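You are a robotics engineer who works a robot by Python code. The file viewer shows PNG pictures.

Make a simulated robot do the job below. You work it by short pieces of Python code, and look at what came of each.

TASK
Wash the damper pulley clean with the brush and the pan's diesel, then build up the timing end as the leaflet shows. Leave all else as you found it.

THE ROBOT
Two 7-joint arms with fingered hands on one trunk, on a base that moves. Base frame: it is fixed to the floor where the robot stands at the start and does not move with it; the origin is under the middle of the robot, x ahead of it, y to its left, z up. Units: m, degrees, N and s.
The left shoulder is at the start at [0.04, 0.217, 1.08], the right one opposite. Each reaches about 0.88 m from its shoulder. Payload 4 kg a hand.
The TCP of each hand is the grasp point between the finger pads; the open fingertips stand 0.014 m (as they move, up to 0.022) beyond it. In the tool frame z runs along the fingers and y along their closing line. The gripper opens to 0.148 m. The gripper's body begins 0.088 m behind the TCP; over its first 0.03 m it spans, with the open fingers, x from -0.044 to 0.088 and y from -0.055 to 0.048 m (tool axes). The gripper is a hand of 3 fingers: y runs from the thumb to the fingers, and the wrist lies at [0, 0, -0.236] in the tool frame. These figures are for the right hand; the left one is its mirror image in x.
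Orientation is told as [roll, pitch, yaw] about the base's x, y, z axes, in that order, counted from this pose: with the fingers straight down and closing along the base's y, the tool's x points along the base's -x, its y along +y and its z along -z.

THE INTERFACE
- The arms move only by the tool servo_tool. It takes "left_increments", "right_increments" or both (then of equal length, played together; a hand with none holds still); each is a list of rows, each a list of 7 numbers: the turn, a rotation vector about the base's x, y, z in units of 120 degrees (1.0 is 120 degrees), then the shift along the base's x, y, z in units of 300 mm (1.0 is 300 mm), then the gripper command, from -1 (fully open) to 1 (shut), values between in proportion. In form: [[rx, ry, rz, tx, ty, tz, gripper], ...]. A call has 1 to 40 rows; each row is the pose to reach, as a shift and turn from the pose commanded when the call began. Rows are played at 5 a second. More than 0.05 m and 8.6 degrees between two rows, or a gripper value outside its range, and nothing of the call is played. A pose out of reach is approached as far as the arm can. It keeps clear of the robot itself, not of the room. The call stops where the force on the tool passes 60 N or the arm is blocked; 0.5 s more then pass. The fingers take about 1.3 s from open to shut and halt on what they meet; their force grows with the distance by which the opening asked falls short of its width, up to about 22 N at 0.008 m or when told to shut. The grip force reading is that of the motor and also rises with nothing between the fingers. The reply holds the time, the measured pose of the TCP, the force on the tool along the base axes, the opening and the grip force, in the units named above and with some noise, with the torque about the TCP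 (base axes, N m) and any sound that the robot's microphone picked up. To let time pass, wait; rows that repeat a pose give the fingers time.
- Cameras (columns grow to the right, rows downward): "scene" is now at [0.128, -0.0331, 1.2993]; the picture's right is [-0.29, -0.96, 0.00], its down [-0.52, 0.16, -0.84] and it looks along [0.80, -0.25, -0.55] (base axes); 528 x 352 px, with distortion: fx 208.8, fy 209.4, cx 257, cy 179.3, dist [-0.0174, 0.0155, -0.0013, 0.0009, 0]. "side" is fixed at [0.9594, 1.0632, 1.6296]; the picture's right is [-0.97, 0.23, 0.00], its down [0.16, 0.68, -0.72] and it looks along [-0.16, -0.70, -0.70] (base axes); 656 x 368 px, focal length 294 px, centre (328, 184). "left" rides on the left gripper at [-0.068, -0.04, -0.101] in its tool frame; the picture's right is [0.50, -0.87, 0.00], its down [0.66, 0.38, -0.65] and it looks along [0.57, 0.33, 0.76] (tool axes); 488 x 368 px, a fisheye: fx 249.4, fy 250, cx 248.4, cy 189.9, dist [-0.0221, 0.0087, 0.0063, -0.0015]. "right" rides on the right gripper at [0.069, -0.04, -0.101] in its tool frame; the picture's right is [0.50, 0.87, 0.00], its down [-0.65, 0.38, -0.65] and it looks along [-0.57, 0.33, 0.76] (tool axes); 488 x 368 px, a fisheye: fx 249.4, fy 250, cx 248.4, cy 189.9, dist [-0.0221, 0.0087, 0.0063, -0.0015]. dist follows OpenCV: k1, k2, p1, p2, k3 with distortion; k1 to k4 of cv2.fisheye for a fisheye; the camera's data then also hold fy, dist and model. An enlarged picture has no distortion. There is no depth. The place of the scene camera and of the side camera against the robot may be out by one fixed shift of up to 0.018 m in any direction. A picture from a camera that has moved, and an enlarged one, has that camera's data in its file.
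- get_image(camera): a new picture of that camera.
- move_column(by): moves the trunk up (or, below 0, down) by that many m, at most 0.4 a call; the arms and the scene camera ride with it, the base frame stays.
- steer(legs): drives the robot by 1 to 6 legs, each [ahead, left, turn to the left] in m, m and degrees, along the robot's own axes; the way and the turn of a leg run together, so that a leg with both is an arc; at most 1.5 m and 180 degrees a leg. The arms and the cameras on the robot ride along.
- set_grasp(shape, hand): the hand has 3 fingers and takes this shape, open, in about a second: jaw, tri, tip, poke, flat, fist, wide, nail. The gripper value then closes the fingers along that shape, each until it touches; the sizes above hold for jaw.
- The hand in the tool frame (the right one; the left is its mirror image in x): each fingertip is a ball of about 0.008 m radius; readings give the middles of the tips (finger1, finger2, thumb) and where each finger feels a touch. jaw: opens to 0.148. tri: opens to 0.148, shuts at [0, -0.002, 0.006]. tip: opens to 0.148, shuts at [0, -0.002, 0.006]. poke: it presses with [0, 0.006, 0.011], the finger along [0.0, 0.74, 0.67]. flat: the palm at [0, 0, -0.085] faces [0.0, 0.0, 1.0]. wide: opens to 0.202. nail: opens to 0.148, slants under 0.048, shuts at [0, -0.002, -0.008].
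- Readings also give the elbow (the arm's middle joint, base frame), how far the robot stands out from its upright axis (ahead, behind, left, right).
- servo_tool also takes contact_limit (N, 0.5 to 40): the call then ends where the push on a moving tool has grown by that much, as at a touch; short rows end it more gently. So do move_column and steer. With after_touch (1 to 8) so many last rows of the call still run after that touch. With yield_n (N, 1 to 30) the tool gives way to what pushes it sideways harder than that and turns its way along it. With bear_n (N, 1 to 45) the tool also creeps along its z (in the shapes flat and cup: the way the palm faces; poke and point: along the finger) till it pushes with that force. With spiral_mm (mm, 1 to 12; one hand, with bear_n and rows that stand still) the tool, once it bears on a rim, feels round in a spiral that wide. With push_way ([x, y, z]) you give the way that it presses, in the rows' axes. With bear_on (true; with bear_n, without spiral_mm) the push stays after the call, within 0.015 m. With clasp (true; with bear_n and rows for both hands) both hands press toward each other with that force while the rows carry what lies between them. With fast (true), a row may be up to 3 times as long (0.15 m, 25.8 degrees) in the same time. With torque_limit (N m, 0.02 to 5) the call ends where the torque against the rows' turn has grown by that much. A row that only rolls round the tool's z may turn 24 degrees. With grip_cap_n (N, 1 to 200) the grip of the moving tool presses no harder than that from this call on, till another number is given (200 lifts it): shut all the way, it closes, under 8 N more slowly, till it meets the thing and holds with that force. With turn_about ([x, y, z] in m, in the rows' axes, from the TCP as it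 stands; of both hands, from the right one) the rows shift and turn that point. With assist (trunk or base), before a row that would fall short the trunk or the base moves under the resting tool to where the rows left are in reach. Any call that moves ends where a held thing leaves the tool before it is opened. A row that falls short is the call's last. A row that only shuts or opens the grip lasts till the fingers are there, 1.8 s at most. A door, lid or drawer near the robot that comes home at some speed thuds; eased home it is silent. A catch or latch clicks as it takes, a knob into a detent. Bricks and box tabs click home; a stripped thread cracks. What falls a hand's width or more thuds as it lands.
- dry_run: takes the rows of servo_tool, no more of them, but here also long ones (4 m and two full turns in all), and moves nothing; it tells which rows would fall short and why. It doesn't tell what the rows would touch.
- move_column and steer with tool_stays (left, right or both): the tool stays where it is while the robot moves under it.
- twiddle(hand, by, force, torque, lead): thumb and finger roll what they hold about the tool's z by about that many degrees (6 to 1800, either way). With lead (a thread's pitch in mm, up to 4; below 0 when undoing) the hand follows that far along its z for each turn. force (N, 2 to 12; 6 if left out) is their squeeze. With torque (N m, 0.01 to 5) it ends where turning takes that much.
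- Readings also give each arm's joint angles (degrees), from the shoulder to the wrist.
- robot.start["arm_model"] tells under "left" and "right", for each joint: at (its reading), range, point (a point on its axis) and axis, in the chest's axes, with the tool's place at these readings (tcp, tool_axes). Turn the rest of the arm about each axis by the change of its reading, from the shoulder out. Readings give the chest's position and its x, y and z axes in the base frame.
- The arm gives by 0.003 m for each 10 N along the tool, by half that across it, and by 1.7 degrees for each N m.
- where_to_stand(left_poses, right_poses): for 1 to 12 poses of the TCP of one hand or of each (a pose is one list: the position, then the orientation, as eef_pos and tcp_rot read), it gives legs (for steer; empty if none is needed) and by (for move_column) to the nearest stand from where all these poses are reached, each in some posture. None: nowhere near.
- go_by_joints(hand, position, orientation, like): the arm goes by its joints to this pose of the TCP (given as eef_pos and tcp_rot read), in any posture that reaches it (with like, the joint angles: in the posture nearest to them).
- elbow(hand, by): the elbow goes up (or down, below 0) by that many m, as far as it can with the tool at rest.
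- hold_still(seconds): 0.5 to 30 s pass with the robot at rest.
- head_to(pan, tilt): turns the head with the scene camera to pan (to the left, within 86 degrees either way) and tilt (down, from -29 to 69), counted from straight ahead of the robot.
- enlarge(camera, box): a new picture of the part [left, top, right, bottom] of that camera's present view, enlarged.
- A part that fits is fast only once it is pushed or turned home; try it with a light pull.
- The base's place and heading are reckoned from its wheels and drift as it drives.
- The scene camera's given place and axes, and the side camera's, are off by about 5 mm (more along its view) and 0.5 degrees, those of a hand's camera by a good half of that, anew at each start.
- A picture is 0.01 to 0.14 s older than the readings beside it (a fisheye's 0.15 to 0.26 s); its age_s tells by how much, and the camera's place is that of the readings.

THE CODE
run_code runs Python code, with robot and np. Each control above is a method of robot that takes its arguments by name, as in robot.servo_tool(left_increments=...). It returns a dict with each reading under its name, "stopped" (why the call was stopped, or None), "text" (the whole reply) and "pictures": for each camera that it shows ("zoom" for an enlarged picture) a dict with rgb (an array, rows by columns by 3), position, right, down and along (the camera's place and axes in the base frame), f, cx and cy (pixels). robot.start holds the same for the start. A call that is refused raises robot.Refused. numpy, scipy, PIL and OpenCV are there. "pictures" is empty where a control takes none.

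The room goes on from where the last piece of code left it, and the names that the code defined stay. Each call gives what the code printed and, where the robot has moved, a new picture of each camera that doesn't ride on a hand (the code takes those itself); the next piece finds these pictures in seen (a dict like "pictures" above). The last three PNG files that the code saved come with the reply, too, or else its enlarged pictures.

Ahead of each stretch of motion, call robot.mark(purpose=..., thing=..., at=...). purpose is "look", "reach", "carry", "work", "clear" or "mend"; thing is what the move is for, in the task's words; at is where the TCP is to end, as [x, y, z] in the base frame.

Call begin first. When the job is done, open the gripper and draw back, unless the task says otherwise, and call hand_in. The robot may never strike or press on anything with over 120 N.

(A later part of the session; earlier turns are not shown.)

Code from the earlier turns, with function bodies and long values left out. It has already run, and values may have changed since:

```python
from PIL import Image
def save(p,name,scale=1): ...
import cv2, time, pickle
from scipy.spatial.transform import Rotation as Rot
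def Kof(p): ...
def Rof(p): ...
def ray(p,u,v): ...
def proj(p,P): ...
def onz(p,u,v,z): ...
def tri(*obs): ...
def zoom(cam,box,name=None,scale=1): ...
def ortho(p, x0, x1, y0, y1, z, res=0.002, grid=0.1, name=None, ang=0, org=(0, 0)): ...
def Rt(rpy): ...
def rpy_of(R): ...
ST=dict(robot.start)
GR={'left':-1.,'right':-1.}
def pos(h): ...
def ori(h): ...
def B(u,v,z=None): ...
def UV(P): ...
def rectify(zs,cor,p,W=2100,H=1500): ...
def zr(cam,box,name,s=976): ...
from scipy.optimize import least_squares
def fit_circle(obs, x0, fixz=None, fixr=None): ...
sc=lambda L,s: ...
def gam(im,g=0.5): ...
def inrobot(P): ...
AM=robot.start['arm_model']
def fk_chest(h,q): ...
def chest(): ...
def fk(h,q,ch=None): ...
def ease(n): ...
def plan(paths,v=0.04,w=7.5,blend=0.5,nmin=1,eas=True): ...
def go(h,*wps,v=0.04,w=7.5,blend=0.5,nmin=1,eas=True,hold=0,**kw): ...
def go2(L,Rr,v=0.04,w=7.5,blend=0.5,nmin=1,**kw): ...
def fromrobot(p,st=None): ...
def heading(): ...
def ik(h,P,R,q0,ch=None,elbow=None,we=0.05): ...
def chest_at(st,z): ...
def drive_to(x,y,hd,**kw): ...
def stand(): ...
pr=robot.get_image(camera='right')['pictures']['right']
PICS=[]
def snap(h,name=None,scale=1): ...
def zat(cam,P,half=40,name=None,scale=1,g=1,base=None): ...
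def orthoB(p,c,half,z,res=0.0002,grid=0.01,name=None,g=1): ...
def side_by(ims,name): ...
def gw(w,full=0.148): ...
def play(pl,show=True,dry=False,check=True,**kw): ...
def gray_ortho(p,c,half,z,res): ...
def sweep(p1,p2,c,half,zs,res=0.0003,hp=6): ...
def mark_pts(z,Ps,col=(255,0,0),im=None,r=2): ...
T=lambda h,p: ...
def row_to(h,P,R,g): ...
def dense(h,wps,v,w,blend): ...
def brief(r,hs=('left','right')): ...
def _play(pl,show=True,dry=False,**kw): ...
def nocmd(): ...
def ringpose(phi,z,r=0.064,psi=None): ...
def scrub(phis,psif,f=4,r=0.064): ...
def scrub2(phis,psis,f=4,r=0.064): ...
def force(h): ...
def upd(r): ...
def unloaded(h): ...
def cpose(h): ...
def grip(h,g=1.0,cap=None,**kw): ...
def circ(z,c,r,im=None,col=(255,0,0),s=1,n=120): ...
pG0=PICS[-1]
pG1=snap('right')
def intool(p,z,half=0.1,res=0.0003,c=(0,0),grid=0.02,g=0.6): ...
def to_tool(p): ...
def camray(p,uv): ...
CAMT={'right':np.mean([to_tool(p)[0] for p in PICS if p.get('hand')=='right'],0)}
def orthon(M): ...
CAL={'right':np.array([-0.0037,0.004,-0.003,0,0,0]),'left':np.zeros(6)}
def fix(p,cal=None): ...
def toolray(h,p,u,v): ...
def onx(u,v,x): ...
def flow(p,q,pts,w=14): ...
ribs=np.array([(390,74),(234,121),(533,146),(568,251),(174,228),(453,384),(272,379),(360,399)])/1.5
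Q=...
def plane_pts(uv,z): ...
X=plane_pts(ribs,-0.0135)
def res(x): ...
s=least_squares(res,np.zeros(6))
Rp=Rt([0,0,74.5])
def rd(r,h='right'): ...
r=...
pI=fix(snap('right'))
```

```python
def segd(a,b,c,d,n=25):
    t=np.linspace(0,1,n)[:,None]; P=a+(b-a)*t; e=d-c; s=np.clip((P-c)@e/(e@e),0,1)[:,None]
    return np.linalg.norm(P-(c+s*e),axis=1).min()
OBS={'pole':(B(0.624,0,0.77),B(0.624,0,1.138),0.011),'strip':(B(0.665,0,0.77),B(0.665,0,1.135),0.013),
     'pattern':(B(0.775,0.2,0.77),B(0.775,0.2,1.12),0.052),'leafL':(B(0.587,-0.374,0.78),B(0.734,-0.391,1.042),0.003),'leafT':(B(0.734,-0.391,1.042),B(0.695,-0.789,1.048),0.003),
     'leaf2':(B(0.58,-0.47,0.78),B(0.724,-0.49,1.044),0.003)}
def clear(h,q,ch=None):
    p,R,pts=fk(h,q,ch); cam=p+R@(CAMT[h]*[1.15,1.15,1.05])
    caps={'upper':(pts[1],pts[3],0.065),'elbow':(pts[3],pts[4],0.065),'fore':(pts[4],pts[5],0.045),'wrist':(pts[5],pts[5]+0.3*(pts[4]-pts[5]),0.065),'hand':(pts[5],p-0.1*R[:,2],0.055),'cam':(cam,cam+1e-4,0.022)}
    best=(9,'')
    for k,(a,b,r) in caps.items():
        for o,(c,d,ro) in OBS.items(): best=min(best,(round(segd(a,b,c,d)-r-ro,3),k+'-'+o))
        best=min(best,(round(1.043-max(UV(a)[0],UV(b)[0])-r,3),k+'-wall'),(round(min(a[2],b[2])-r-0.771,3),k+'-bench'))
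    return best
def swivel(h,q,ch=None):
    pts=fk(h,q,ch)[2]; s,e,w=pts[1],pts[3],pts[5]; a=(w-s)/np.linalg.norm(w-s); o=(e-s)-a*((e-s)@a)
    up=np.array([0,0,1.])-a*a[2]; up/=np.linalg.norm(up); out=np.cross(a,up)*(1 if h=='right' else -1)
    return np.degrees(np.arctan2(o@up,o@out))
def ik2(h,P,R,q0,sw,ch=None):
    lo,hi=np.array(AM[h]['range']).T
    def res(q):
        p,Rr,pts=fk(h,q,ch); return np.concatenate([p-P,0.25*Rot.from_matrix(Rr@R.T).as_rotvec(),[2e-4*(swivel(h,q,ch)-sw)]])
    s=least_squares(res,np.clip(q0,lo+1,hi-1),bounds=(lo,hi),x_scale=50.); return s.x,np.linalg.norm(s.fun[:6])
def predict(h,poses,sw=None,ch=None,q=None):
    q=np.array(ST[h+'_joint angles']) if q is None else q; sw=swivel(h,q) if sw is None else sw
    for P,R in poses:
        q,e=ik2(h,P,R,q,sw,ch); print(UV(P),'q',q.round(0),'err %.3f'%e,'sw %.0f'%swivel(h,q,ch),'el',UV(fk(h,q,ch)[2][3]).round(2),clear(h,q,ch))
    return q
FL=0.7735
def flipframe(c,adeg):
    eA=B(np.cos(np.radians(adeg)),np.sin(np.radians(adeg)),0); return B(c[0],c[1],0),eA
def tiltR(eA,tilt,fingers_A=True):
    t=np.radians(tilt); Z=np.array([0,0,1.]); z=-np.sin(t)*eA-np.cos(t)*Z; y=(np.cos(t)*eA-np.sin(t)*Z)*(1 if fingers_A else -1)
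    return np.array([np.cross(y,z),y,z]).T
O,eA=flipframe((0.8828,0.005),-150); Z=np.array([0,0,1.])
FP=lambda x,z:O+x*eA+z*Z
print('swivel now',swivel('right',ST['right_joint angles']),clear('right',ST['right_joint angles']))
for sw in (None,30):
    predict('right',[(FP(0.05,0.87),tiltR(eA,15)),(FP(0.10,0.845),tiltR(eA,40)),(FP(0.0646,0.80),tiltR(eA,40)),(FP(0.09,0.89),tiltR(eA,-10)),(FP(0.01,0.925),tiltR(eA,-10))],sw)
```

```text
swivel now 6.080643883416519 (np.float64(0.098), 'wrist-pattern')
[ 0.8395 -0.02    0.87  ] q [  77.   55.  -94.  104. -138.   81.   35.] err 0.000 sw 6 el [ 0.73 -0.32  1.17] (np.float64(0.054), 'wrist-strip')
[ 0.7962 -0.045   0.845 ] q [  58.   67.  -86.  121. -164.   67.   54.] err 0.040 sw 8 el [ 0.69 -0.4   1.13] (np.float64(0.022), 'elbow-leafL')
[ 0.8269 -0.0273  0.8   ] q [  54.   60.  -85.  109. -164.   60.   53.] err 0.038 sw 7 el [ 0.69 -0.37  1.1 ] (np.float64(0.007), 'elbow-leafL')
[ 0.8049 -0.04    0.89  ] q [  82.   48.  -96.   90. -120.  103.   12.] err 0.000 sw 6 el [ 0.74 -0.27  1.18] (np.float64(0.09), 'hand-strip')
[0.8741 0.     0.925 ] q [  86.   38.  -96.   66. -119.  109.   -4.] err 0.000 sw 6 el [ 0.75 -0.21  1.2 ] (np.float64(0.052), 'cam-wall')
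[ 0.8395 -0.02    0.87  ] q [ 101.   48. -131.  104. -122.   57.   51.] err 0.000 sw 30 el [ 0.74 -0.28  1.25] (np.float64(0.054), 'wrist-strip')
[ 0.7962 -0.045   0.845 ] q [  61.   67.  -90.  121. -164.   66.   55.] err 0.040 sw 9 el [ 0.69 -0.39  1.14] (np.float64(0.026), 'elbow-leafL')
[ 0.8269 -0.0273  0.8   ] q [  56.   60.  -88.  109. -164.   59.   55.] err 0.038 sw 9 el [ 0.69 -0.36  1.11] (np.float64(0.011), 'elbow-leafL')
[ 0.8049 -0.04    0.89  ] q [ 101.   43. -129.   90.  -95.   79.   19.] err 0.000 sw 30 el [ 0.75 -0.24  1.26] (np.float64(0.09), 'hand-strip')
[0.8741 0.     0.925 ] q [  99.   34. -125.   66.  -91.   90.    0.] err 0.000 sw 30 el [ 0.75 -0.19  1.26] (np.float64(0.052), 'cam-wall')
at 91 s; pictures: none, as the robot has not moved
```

```python
def ik3(h,P,R,q0,sw,ch=None,wide=False):
    lo,hi=np.array(AM[h]['range']).T
    def res(q):
        p,Rr,pts=fk(h,q,ch); return np.concatenate([p-P,0.25*Rot.from_matrix(Rr@R.T).as_rotvec(),[2e-3*(swivel(h,q,ch)-sw)]])
    s=least_squares(res,q0,x_scale=50.,method='lm'); return s.x,np.linalg.norm(s.fun[:6]),np.minimum(s.x-lo,hi-s.x)
qn=np.array(ST['right_joint angles'])
for ad in (-150,-135,-120):
    O_,e_=flipframe((0.8828,0.005),ad)
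    for sw in (6,25,45):
        q=qn; s=''
        for tl,x,z in [(15,0.05,0.86),(30,0.065,0.81),(40,0.0646,0.80)]:
            q,e,m=ik3('right',O_+x*e_+z*Z,tiltR(e_,tl),q,sw); s+=' | %d %s m%.0f %s'%(tl,q.round(0).astype(int),m.min(),clear('right',q)) if tl>15 else ''
        print(ad,sw,s.replace('np.float64',''))
```

```text
-150 6  | 30 [  58   58  -88  112 -166   72   53] m-2 ((0.015), 'elbow-leafL') | 40 [  48   59  -84  114 -184   70   62] m-20 ((0.001), 'elbow-leafL')
-150 25  | 30 [  82   54 -121  112 -164   60   74] m-0 ((0.027), 'wrist-strip') | 40 [  73   56 -119  114 -186   64   84] m-22 ((0.03), 'wrist-strip')
-150 45  | 30 [  97   44 -147  112 -168   50   99] m-4 ((0.027), 'wrist-strip') | 40 [  91   46 -146  114 -191   61  108] m-27 ((0.03), 'wrist-strip')
-135 6  | 30 [  53   63  -81  108 -153   59   32] m11 ((0.006), 'elbow-leafL') | 40 [  40   64  -73  110 -167   49   43] m-3 ((-0.007), 'elbow-leafL')
-135 25  | 30 [  80   60 -119  108 -153   45   54] m11 ((0.059), 'elbow-leafL') | 40 [  70   63 -113  110 -177   42   70] m-13 ((0.024), 'elbow-leafL')
-135 45  | 30 [  98   50 -148  108 -164   34   85] m-1 ((0.071), 'hand-bench') | 40 [  91   54 -145  110 -193   40  102] m-29 ((0.051), 'hand-bench')
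-120 6  | 30 [  51   65  -76  101 -132   50    3] m32 ((-0.003), 'elbow-leafL') | 40 [  37   66  -66  101 -136   35    7] m28 ((-0.021), 'elbow-leafL')
-120 25  | 30 [  79   63 -116  101 -129   33   21] m31 ((0.047), 'elbow-leafL') | 40 [  68   66 -109  101 -148   22   39] m16 ((0.008), 'elbow-leafL')
-120 45  | 30 [  99   54 -148  101 -143   17   56] m-1 ((0.071), 'hand-bench') | 40 [  91   58 -144  101 -196   16  102] m-32 ((0.051), 'hand-bench')
at 91 s; pictures: none, as the robot has not moved
```

```python
O,eA=flipframe((0.8830,0.005),-135)
FP=lambda x,z:O+x*eA+z*Z
R30=tiltR(eA,30)
def tcp_for(tipx,tipz,R,r): return FP(tipx,tipz)-R@np.array([0,r/2,0.006])
Pgr=tcp_for(0.0745,0.7845,R30,0.035); print(UV(Pgr),(Pgr-O)@eA)
robot.mark(purpose='reach',thing='rim of the damper pulley',at=list(Pgr))
P0,R_=cpose('right')
r=go('right',(P0+B(0.004,0,0.004),None),(B(0.868,0.0,0.872),None,gw(0.054,0.202)),v=0.02,show=False)
r=upd(robot.elbow(hand='right',by=0.055)); nocmd(); print('swivel',swivel('right',ST['right_joint angles']))
r=go('right',(FP(0.05,0.868),tiltR(eA,15)),(Pgr+eA*0.008+Z*0.05,R30),v=0.03)
print('swivel',swivel('right',ST['right_joint angles']),ST['right_joint angles'],clear('right',ST['right_joint angles']),r['right_fingertips'])
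pJ=fix(snap('right'))
im=circ(pJ,O+Z*0.8215,0.079,s=2)
for p in ST['right_fingertips']:
    q=Pgr+R30@np.array(p); u,v=proj(pJ,q); cv2.circle(im,(int(u*2),int(v*2)),5,(255,255,0),1)
save(im,'a.png')
```

```text
[ 0.8389 -0.0391  0.7984] 0.06234455543377229
swivel 22.619551159680952
t=96.2 stop=None
 right uvz=[ 0.8333 -0.0452  0.8469] rot=[-30.3, -0.1, 119.5] F=[-0.2, -0.7, -0.6] T=[-0.01, 0.0, -0.02] w=0.055 gf=0.0 el=[ 0.71 -0.37  1.19]
swivel 22.1126854761689 [85.0, 63.6, -118.1, 113.9, -150.8, 49.6, 50.0] (np.float64(0.068), 'elbow-leafL') [[0.0304, 0.0166, 0.005], [-0.0299, 0.0166, 0.006], [0.0006, -0.0352, 0.006]]
at 96 s; pictures: scene, side, a.png
```

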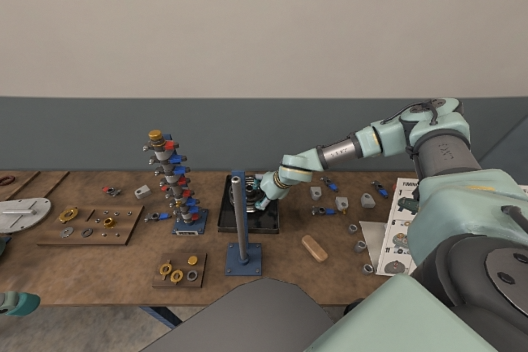

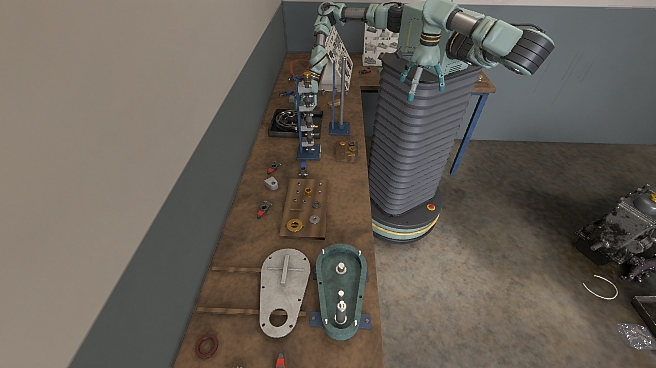

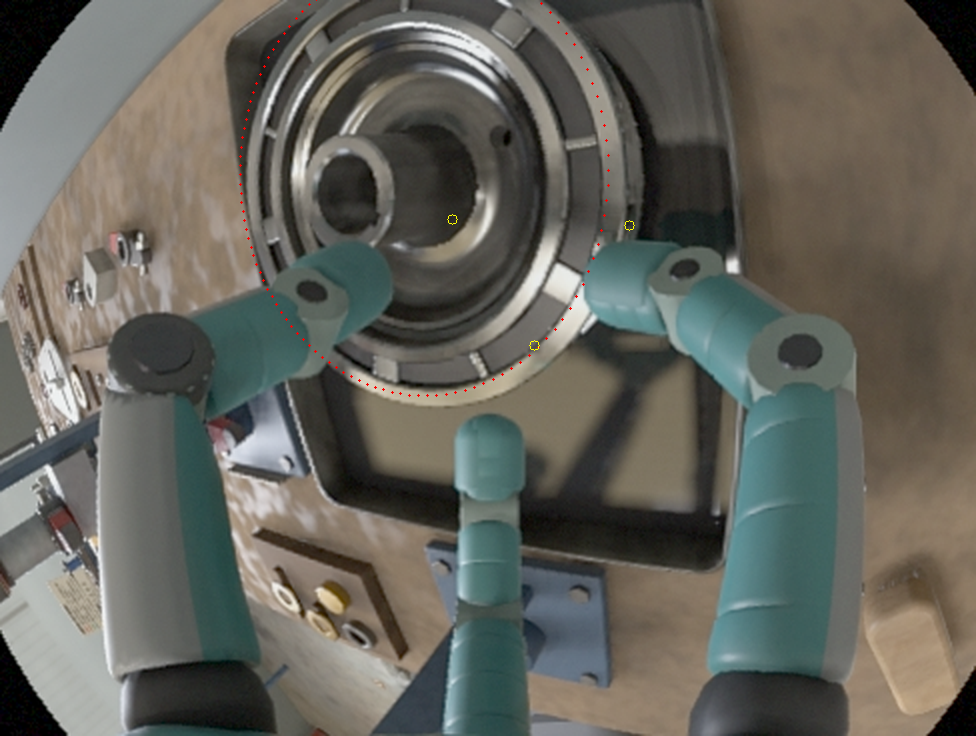

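```python
RP=[pr]+[p for p in PICS if p.get('hand')=='right']
feats={'b1':(0.680,-0.038,0.781),'b2':(0.598,-0.041,0.781),'b3':(0.598,0.045,0.781),'b4':(0.680,0.047,0.781),'p1':(0.812,0.158,0.781),'p2':(0.733,0.160,0.781),'cap':(0.620,0.170,0.79)}
def patch(p,c,half=0.016,res=0.00032): return orthoB(p,c[:2],half,c[2],res=res,grid=0,g=0.8)[:100,:100]
M=np.zeros((102*len(feats),102*len(RP),3),np.uint8)
for i,(k,c) in enumerate(feats.items()):
    for j,p in enumerate(RP):
        im=patch(fix(p),c).copy(); cv2.drawMarker(im,(50,50),(255,0,0),0,8,1); cv2.putText(im,'%s %d'%(k,j),(2,12),0,0.4,(255,255,0),1); M[i*102:i*102+100,j*102:j*102+100]=im
Image.fromarray(M).save('a.png')
```

```text
at 96 s; pictures: a.png
```

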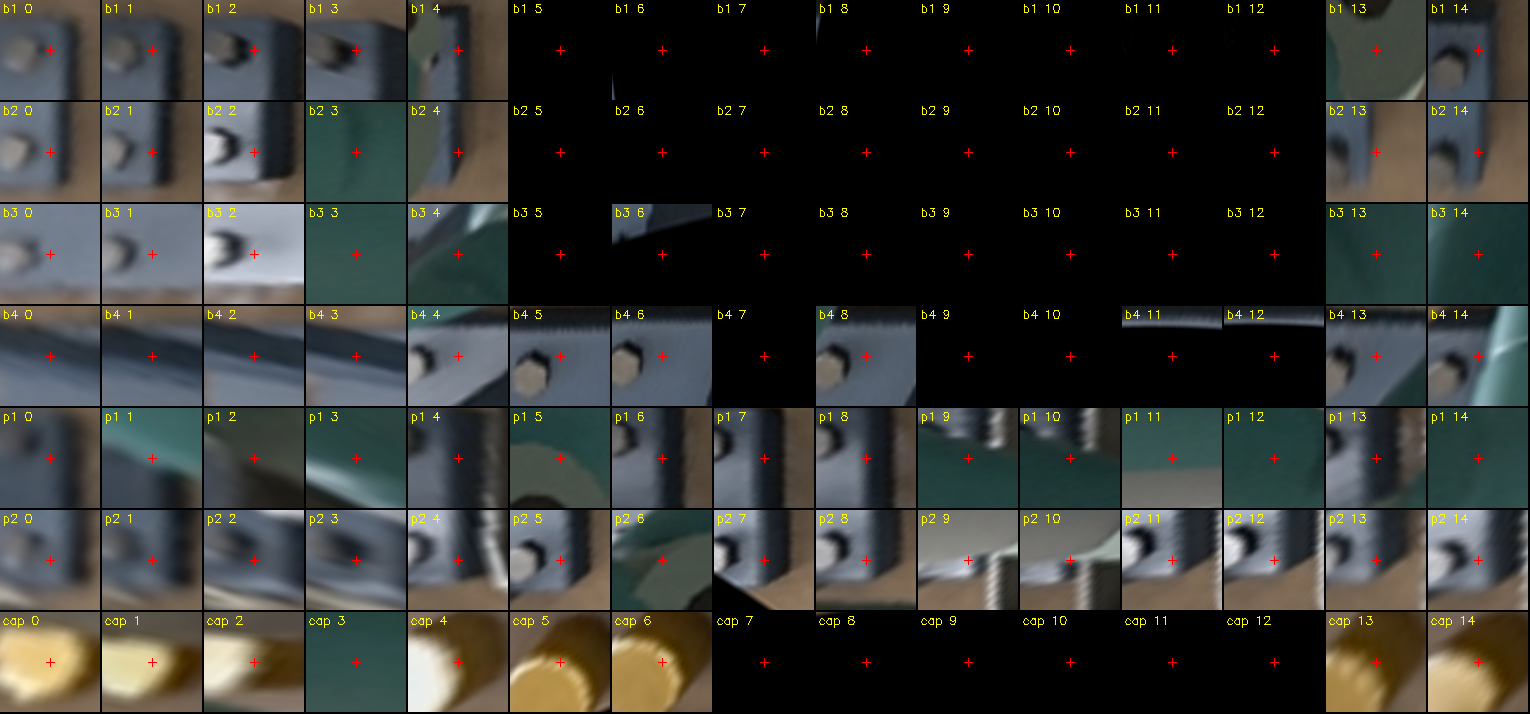

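```python
picks={'b1':{0:(21,52),1:(20,50),2:(18,48),3:(17,50),14:(22,68)},'b2':{0:(13,51),1:(12,51),2:(12,45),13:(4,60),14:(12,64)},'b3':{0:(13,52),1:(13,51),2:(9,46)},
'b4':{4:(6,57),5:(21,69),6:(14,58),8:(16,63),13:(8,66),14:(15,67)},'p2':{0:(20,37),1:(20,38),4:(4,38),5:(14,52),7:(4,42),8:(11,44),11:(9,38),12:(9,38),13:(6,44),14:(12,55)}}
OB=[]
for k,d in picks.items():
    c=feats[k]
    for j,(a,b) in d.items(): OB.append((k,j,proj(fix(RP[j]),B(c[0]+0.016-b*0.00032,c[1]+0.016-a*0.00032,c[2]))))
ks=list(picks); js=sorted({o[1] for o in OB})
def res(x):
    cal=x[:6]; X={k:x[6+3*i:9+3*i] for i,k in enumerate(ks)}; N={j:x[6+3*len(ks)+3*i:9+3*len(ks)+3*i] for i,j in enumerate(js)}
    o=list(cal[:3]/0.003)+list(cal[3:]/0.005)+list(x[6+3*len(ks):]/0.001)
    for k,j,uv in OB: o+=list((proj(fix(RP[j],cal),X[k]-N[j])-uv)/0.7)
    o+=[(X[k][2]-X['b1'][2])/0.0005 for k in ks[1:]]
    return np.array(o)
x0=np.concatenate([np.zeros(6)]+[B(feats[k][0],feats[k][1]+0.011,0.781) for k in ks]+[np.zeros(3*len(js))])
s=least_squares(res,x0,x_scale=0.001); cov=np.linalg.inv(s.jac.T@s.jac)
print('cal',s.x[:3],np.degrees(s.x[3:6]),'sd',np.sqrt(np.diag(cov))[:3],np.degrees(np.sqrt(np.diag(cov))[3:6]),'rms',np.sqrt(np.mean(s.fun**2)))
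print([UV(s.x[6+3*i:9+3*i]) for i in range(len(ks))]); calB=s.x[:6].copy()
side_by([orthoB(fix(pJ,c),(0.88,0.0),0.1,0.8215,res=0.0004,grid=0.02,g=0.6) for c in (CAL['right'],calB)]+[orthoB(fix(pI,calB),(0.88,0.0),0.1,0.8215,res=0.0004,grid=0.02,g=0.6)],'a.png')
```

```text
cal [-0.0014  0.0038  0.0009] [-0.1156 -0.2279 -0.1203] sd [0.0012 0.001  0.0023] [0.1703 0.1371 0.1875] rms 0.4462338734623938
[array([ 0.6778, -0.03  ,  0.7797]), array([ 0.5969, -0.0301,  0.7794]), array([0.5964, 0.0556, 0.7797]), array([0.6776, 0.0559, 0.7798]), array([0.735 , 0.1695, 0.7797])]
at 96 s; pictures: a.png
```

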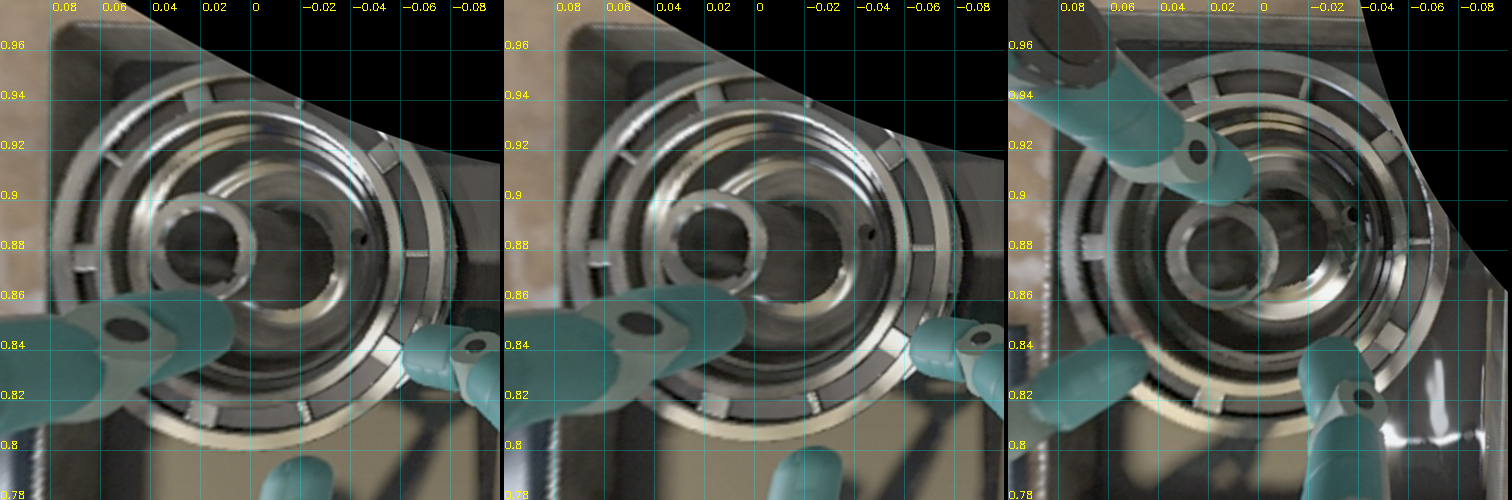

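```python
CAL['right']=np.concatenate([[-0.002,0.0039,-0.001],calB[3:]])
O,eA=flipframe((0.880,0.001),-140); R30=tiltR(eA,30)
Pgr=tcp_for(0.0745,0.7848,R30,0.035)
r=go('right',(Pgr+eA*0.006+Z*0.028,R30),v=0.015,show=False)
r=go('right',(Pgr+eA*0.005+Z*0.003,R30),(Pgr,R30),v=0.005,contact_limit=3); print(r['right_joint angles'],(pos('right')-O)@eA,(Pgr-O)@eA,Pgr[2])
def inflip(p): d=np.array(p)-O; return np.array([d@eA,d@np.cross(Z,eA),d[2]])
print([inflip(T('right',p)) for p in r['right_fingertips']])
p=snap('right'); save(gam(p['rgb'],0.6),'a.png',2)
z=zat('scene',FP(0.06,0.80),(42,28),'b.png',2,g=0.6)
```

```text
t=99.6 stop=stopped in row 9 (right hand): the force on the tool changed by as much as was asked; the commanded pose now lies on the row's line, as far along as the tool got
 right uvz=[ 0.831  -0.0421  0.8008] rot=[-30.2, 0.0, 114.8] F=[-1.5, 0.1, 1.2] T=[-0.04, 0.08, 0.01] w=0.0546 gf=0.0 el=[ 0.71 -0.35  1.16]
   touch=[[0.0272, 0.0122, 0.0089], [-0.0294, 0.0128, 0.0093], None]
  stopped in row 9 (right hand): the force on the tool changed by as much as was asked; the commanded pose now lies on the row's line, as far along as the tool got
[77.5, 59.8, -116.7, 110.0, -159.6, 50.2, 60.5] 0.06524591971888469 0.062344555433772354 0.7987461524227066
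[array([0.0779, 0.0308, 0.7868]), array([ 0.0776, -0.0292,  0.787 ]), array([0.0318, 0.0019, 0.8133])]
at 100 s; pictures: scene, side, a.png, b.png
```

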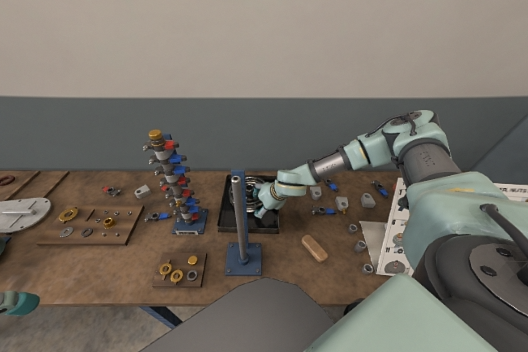

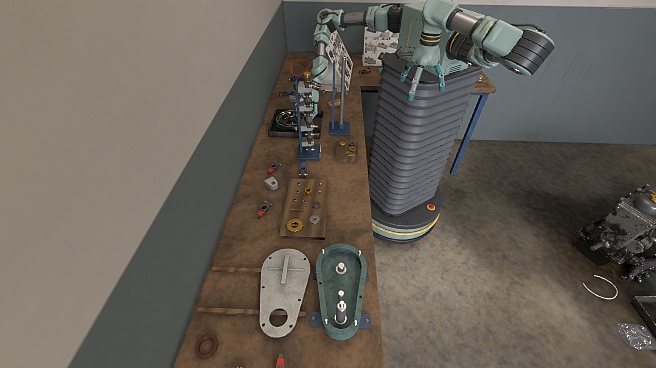

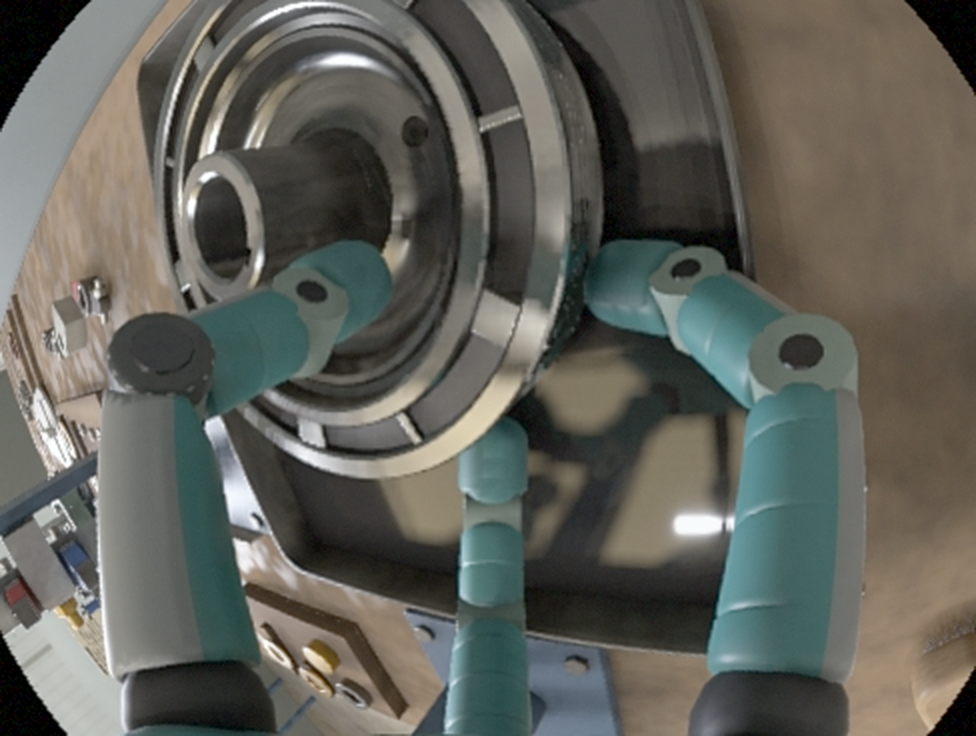

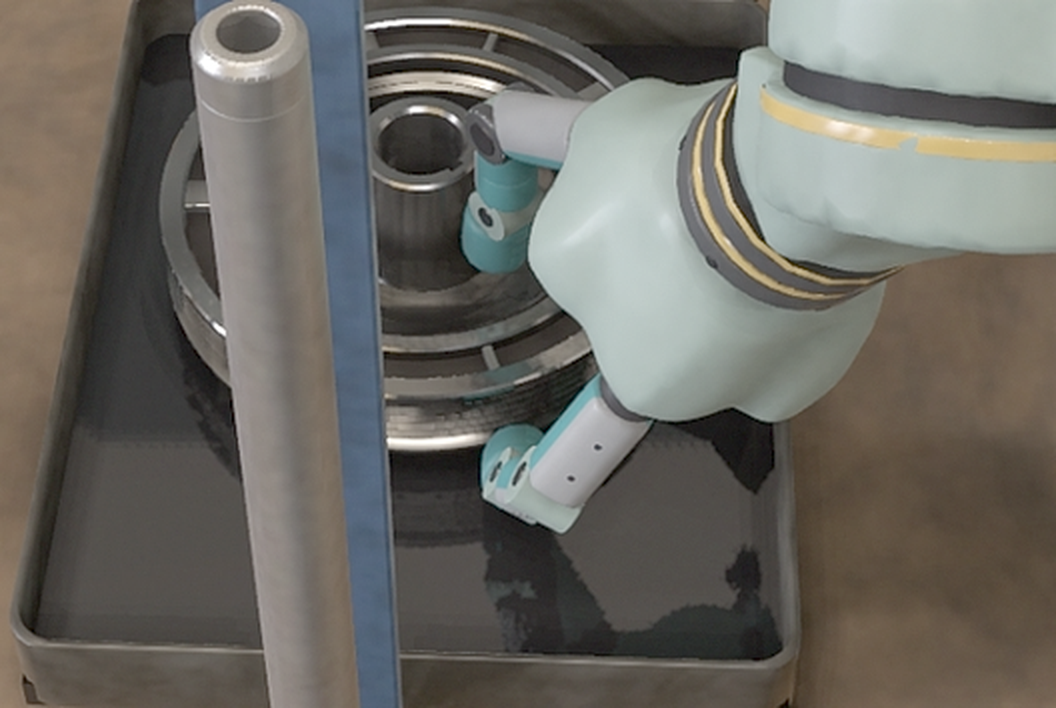

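```python
z=fix(zat('right',T('right',[0.028,0.0125,0.009]),55))
im=None
for hz,rr,col in[(0.8215,0.0785,(255,0,0)),(0.7945,0.0785,(0,255,0)),(0.7865,0.0785,(0,128,255))]: im=circ(z,O+Z*hz,rr,im,col,2,240)
for q,col in[(ST['right_touch'][0],(255,255,0)),(ST['right_fingertips'][0],(255,0,255))]:
    u,v=proj(z,T('right',q)); cv2.circle(im,(int(u*2),int(v*2)),5,col,-1)
save(im,'a.png')
```

```text
at 100 s; pictures: a.png
```

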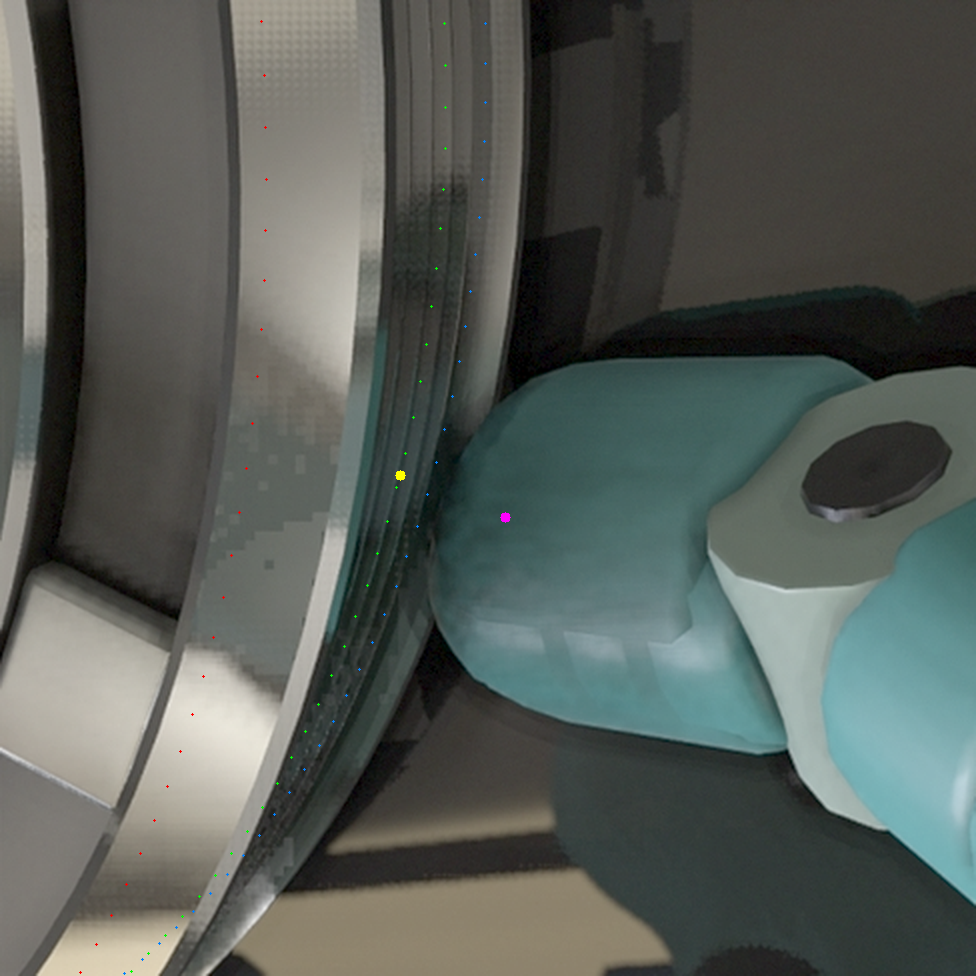

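```python
P0,_=cpose('right')
r=go('right',(P0+eA*0.0005-Z*0.007,R30),v=0.002,contact_limit=3.5)
print([inflip(T('right',p)) for p in r['right_fingertips']],[None if p is None else inflip(T('right',p)) for p in (r.get('right_touch') or [])])
z=fix(zat('right',T('right',[0.028,0.0125,0.009]),55)); save(gam(z['rgb'],0.6),'a.png',1.5)
```

```text
t=101.2 stop=stopped in row 5 (right hand): the force on the tool changed by as much as was asked; the commanded pose now lies on the row's line, as far along as the tool got
 right uvz=[ 0.8308 -0.0428  0.7987] rot=[-29.8, 0.2, 114.6] F=[-0.2, 0.6, 1.1] T=[-0.1, 0.01, 0.15] w=0.0556 gf=0.0 el=[ 0.72 -0.35  1.16]
   touch=[[0.0491, 0.0323, -0.0149], [-0.0287, 0.0121, 0.0087], None]
  stopped in row 5 (right hand): the force on the tool changed by as much as was asked; the commanded pose now lies on the row's line, as far along as the tool got
[array([0.078 , 0.0322, 0.7855]), array([ 0.0779, -0.0275,  0.7848]), array([0.0324, 0.0024, 0.811 ])] [array([0.1012, 0.0511, 0.7957]), array([ 0.0721, -0.0267,  0.785 ]), None]
at 101 s; pictures: scene, side, a.png
```

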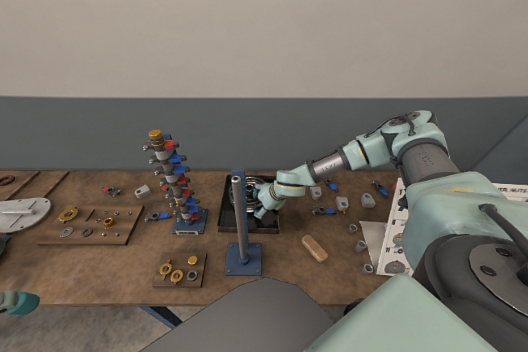

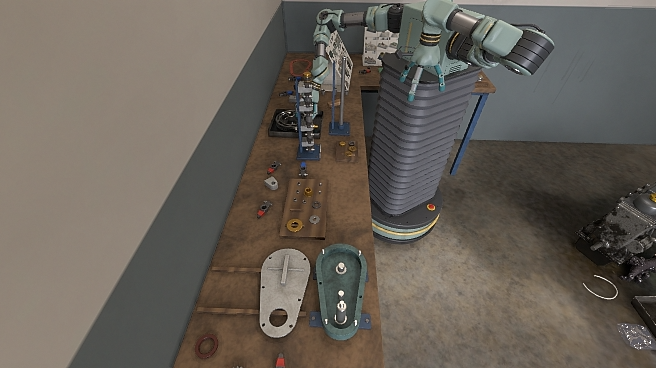

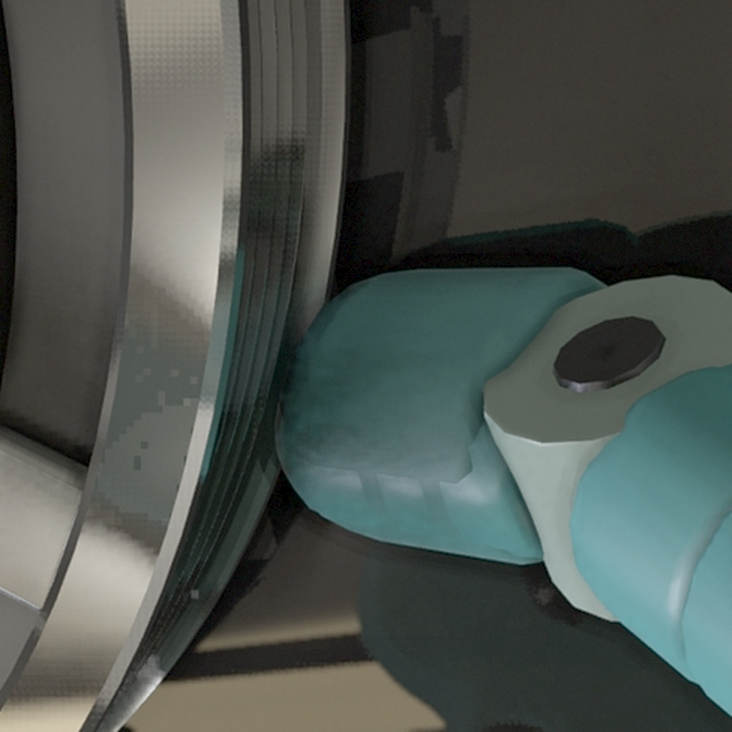

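```python
eL=np.cross(Z,eA)
P0,_=cpose('right')
r=go('right',(P0-eA*0.002+Z*0.002,R30),(P0-eA*0.0145-eL*0.002+Z*0.001,R30),(P0-eA*0.0125-eL*0.002+Z*0.001,R30),v=0.004,blend=0)
def tips(r): print('tips',[inflip(T('right',p)) for p in r['right_fingertips']],'\ntouch',[None if p is None else inflip(T('right',p)) for p in (r.get('right_touch') or [])])
tips(r)
P0,_=cpose('right')
r=go('right',(P0-Z*0.014,R30),v=0.002,contact_limit=3.5); tips(r)
z=fix(zat('right',T('right',[0.028,0.0125,0.009]),55)); save(gam(z['rgb'],0.6),'a.png',1.5)
```

```text
t=103.0 stop=None
 right uvz=[ 0.8377 -0.0365  0.7994] rot=[-29.7, -0.4, 114.2] F=[-5.6, -1.8, -0.4] T=[-0.01, 0.08, 0.06] w=0.055 gf=0.1 el=[ 0.72 -0.34  1.16]
   touch=[[0.0276, 0.0133, 0.0089], [-0.0304, 0.0121, 0.0085], None]
tips [array([0.0691, 0.0325, 0.7852]), array([ 0.068 , -0.0306,  0.7862]), array([0.0229, 0.0024, 0.8116])] 
touch [array([0.0638, 0.029 , 0.7849]), array([ 0.0626, -0.029 ,  0.7862]), None]
t=104.4 stop=stopped in row 5 (right hand): the force on the tool changed by as much as was asked; the commanded pose now lies on the row's line, as far along as the tool got
 right uvz=[ 0.8373 -0.0346  0.7952] rot=[-29.5, -0.5, 114.4] F=[-1.6, -0.5, -1.5] T=[-0.01, 0.03, 0.04] w=0.0543 gf=0.1 el=[ 0.72 -0.34  1.16]
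   touch=[[0.0267, 0.0103, 0.0069], [-0.028, 0.01, 0.0067], None]
  stopped in row 5 (right hand): the force on the tool changed by as much as was asked; the commanded pose now lies on the row's line, as far along as the tool got
tips [array([0.0672, 0.0299, 0.7806]), array([ 0.0662, -0.0307,  0.7818]), array([0.022 , 0.0006, 0.8073])] 
touch [array([0.0612, 0.0264, 0.7839]), array([ 0.0609, -0.0283,  0.7847]), None]
at 104 s; pictures: scene, side, a.png
```

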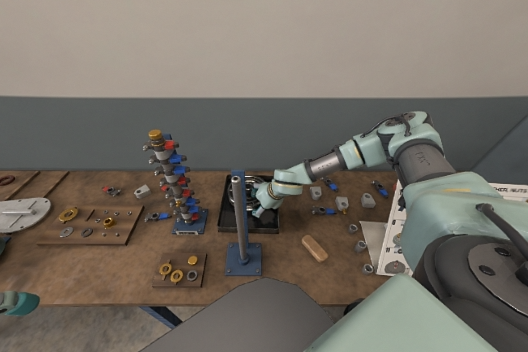

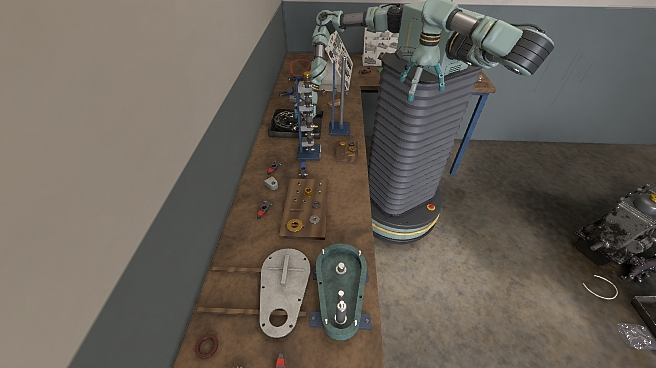

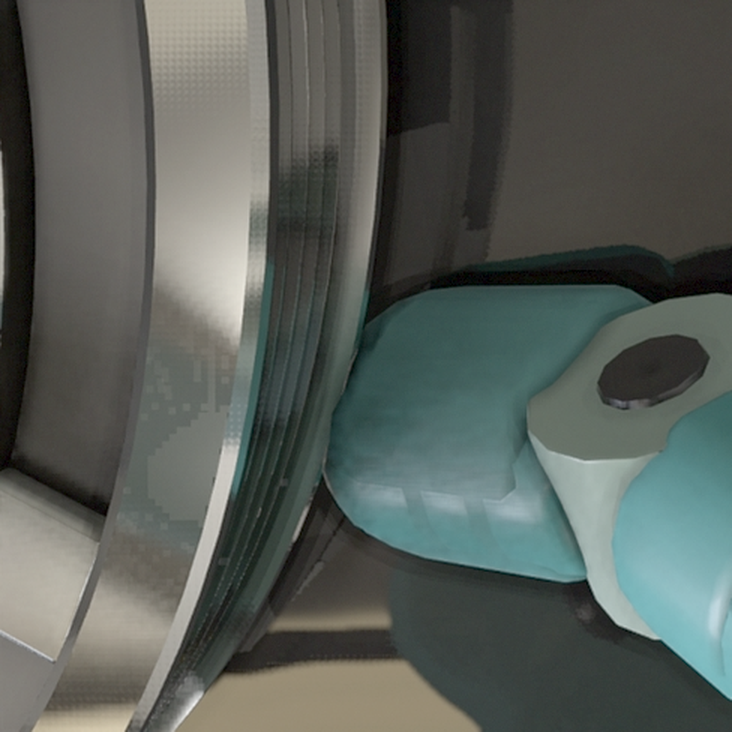

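```python
P0,_=cpose('right')
r=go('right',(P0-Z*0.011-eA*0.002,R30),v=0.002,contact_limit=3.5); tips(r)
```

```text
t=107.4 stop=stopped in row 8 (right hand): the force on the tool changed by as much as was asked; the commanded pose now lies on the row's line, as far along as the tool got
 right uvz=[ 0.8397 -0.0327  0.7877] rot=[-29.9, 0.2, 114.3] F=[0.3, 0.7, 2.6] T=[0.0, -0.02, 0.01] w=0.0544 gf=0.0 el=[ 0.72 -0.34  1.15]
   touch=[[0.0271, 0.0207, 0.0147], [-0.0269, 0.0209, 0.0151], None]
  stopped in row 8 (right hand): the force on the tool changed by as much as was asked; the commanded pose now lies on the row's line, as far along as the tool got
tips [array([0.0641, 0.0301, 0.7734]), array([ 0.065 , -0.0306,  0.7737]), array([0.019 , 0.0006, 0.8   ])] 
touch [array([0.0633, 0.027 , 0.7647]), array([ 0.063 , -0.027 ,  0.7641]), None]
at 107 s; pictures: scene, side
```

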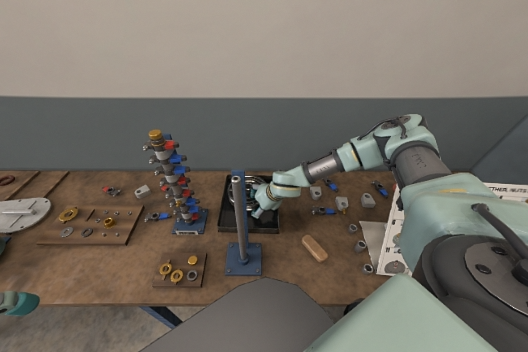

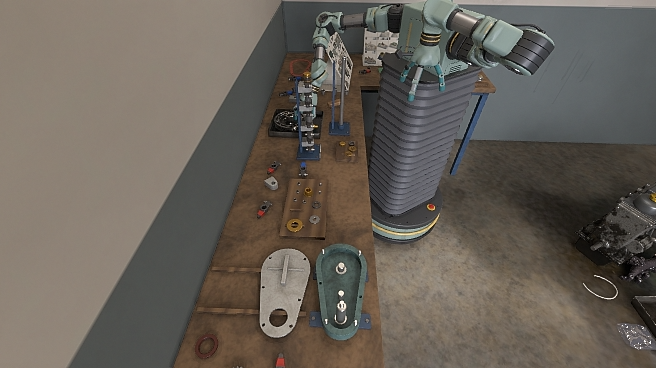

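```python
FL=0.7645; O=O-0.012*eA
CAL['right'][2]=0.005
P0,_=cpose('right')
r=go('right',(P0+Z*0.0025-eA*0.004,R30),v=0.002,show=False); tips(r)
r=grip('right',1.0); tips(r)
p=snap('right'); save(gam(p['rgb'],0.6),'a.png',2)
```

```text
tips [array([0.0743, 0.0321, 0.7745]), array([ 0.0761, -0.0296,  0.7752]), array([0.0296, 0.0024, 0.8018])] 
touch []
t=110.8 stop=None
 right uvz=[ 0.8423 -0.0334  0.7894] rot=[-32.0, -0.3, 114.9] F=[-1.02, -0.42, -0.28] T=[0.34, -0.88, 0.02] w=0.0338 gf=7.9 el=[ 0.71 -0.34  1.15]
   touch=[[0.0201, 0.0156, -0.003], [-0.0211, 0.0144, -0.0017], [0.0008, -0.02, 0.0123]]
tips [array([0.0764, 0.0179, 0.7773]), array([ 0.0753, -0.015 ,  0.7773]), array([0.0462, 0.0019, 0.7952])] 
touch [array([0.0777, 0.0223, 0.7836]), array([ 0.0763, -0.0189,  0.7833]), array([0.0396, 0.0028, 0.7896])]
at 111 s; pictures: scene, side, a.png
```

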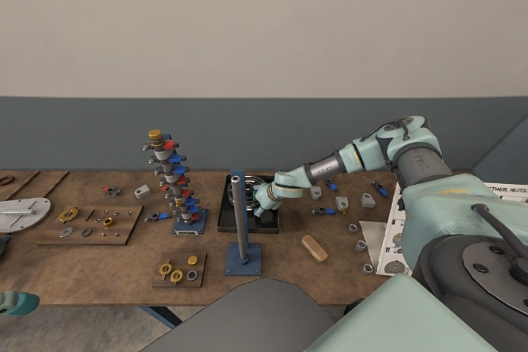

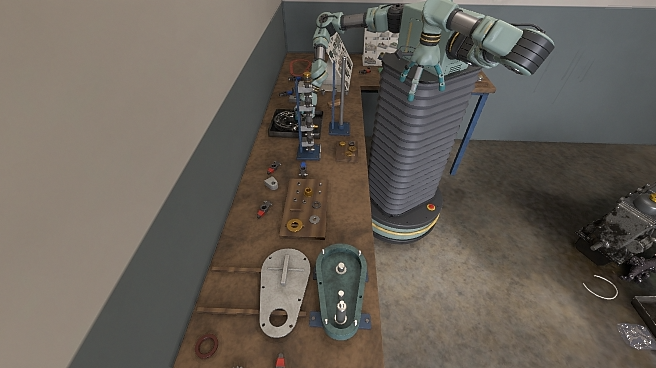

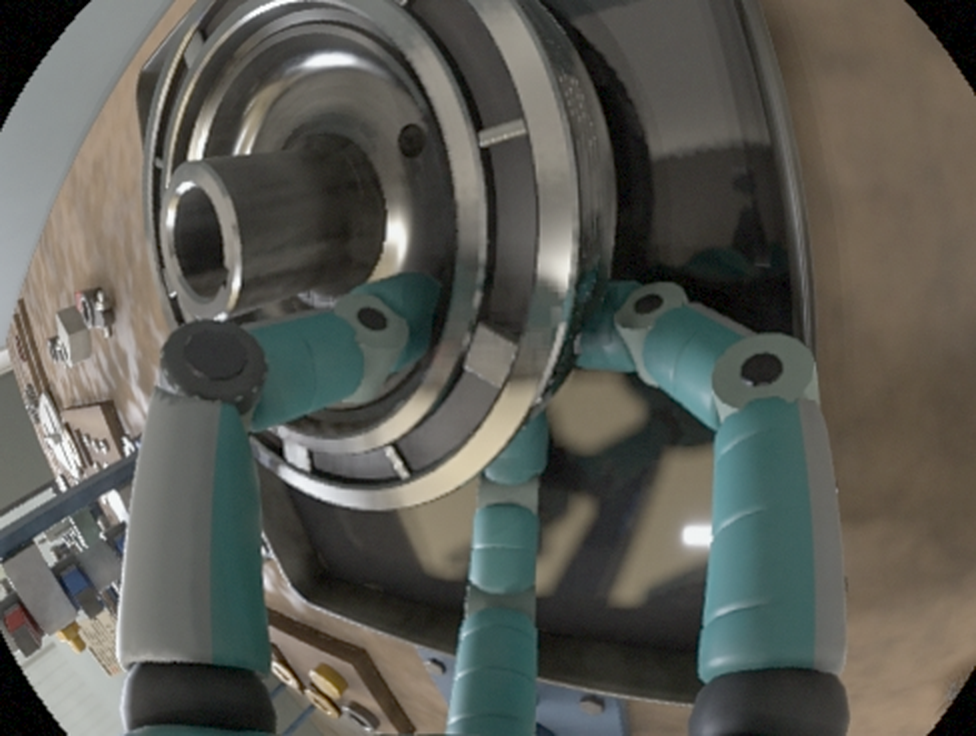

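```python
RF,RR,HL,HT=0.069,0.0785,0.0195,0.048
def pul(th,s,x,h):
    t=np.radians(th); tc=np.arctan2(HL,RR-RF)
    if t<=tc: return (-RF+s+(x+RF)*np.cos(t)-h*np.sin(t), FL+(x+RF)*np.sin(t)+h*np.cos(t))
    xp=-RF+s-np.hypot(HL,RR-RF)
    return (xp+(x+RR)*np.cos(t)-(h-HL)*np.sin(t), FL+(x+RR)*np.sin(t)+(h-HL)*np.cos(t))
EOFF=np.array([0,0.015,-0.002])
def handpose(th,s,tilt):
    R=tiltR(eA,tilt); return FP(*pul(th,s,0.077,HL))+eL*0.002-R@EOFF,R
print(inflip(handpose(0,0,30)[0]),inflip(cpose('right')[0]),rpy_of(cpose('right')[1]))
def sweep_to(a,b,n): return [handpose(*(np.array(a)+(np.array(b)-np.array(a))*t))+(1.0,) for t in ease(n)[0]]
robot.mark(purpose='work',thing='tip the damper pulley over in the pan',at=list(handpose(90,0.08,-10)[0]))
r=play({'right':sweep_to((0,0,30),(18,0.015,24),9)}); tips(r); print(r['right_joint angles'])
p=snap('right'); save(gam(p['rgb'],0.6),'a.png',1.5)
z=zat('scene',FP(0.02,0.80),(48,32),'b.png',2,g=0.6)
```

```text
[0.063  0.002  0.7898] [0.063  0.0019 0.7892] [-32.   -0.3 114.9]
t=113.3 stop=None
 right uvz=[ 0.8407 -0.0327  0.8253] rot=[-21.0, 0.4, 114.2] F=[1.1, 0.3, -17.3] T=[-0.27, 0.67, -0.01] w=0.0276 gf=21.5 el=[ 0.73 -0.33  1.19]
   touch=[[0.0142, 0.0134, 0.0066], [-0.017, 0.0126, 0.0063], [-0.0009, -0.0218, -0.01]]
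tips [array([0.0773, 0.0139, 0.8157]), array([ 0.078 , -0.0146,  0.8148]), array([0.0453, 0.0014, 0.8269])] 
touch [array([0.074 , 0.0148, 0.8144]), array([ 0.0732, -0.0164,  0.8148]), array([ 0.047 , -0.0004,  0.8424])]
[85.8, 56.1, -117.9, 106.2, -138.6, 56.4, 44.9]
at 113 s; pictures: scene, side, a.png, b.png
```

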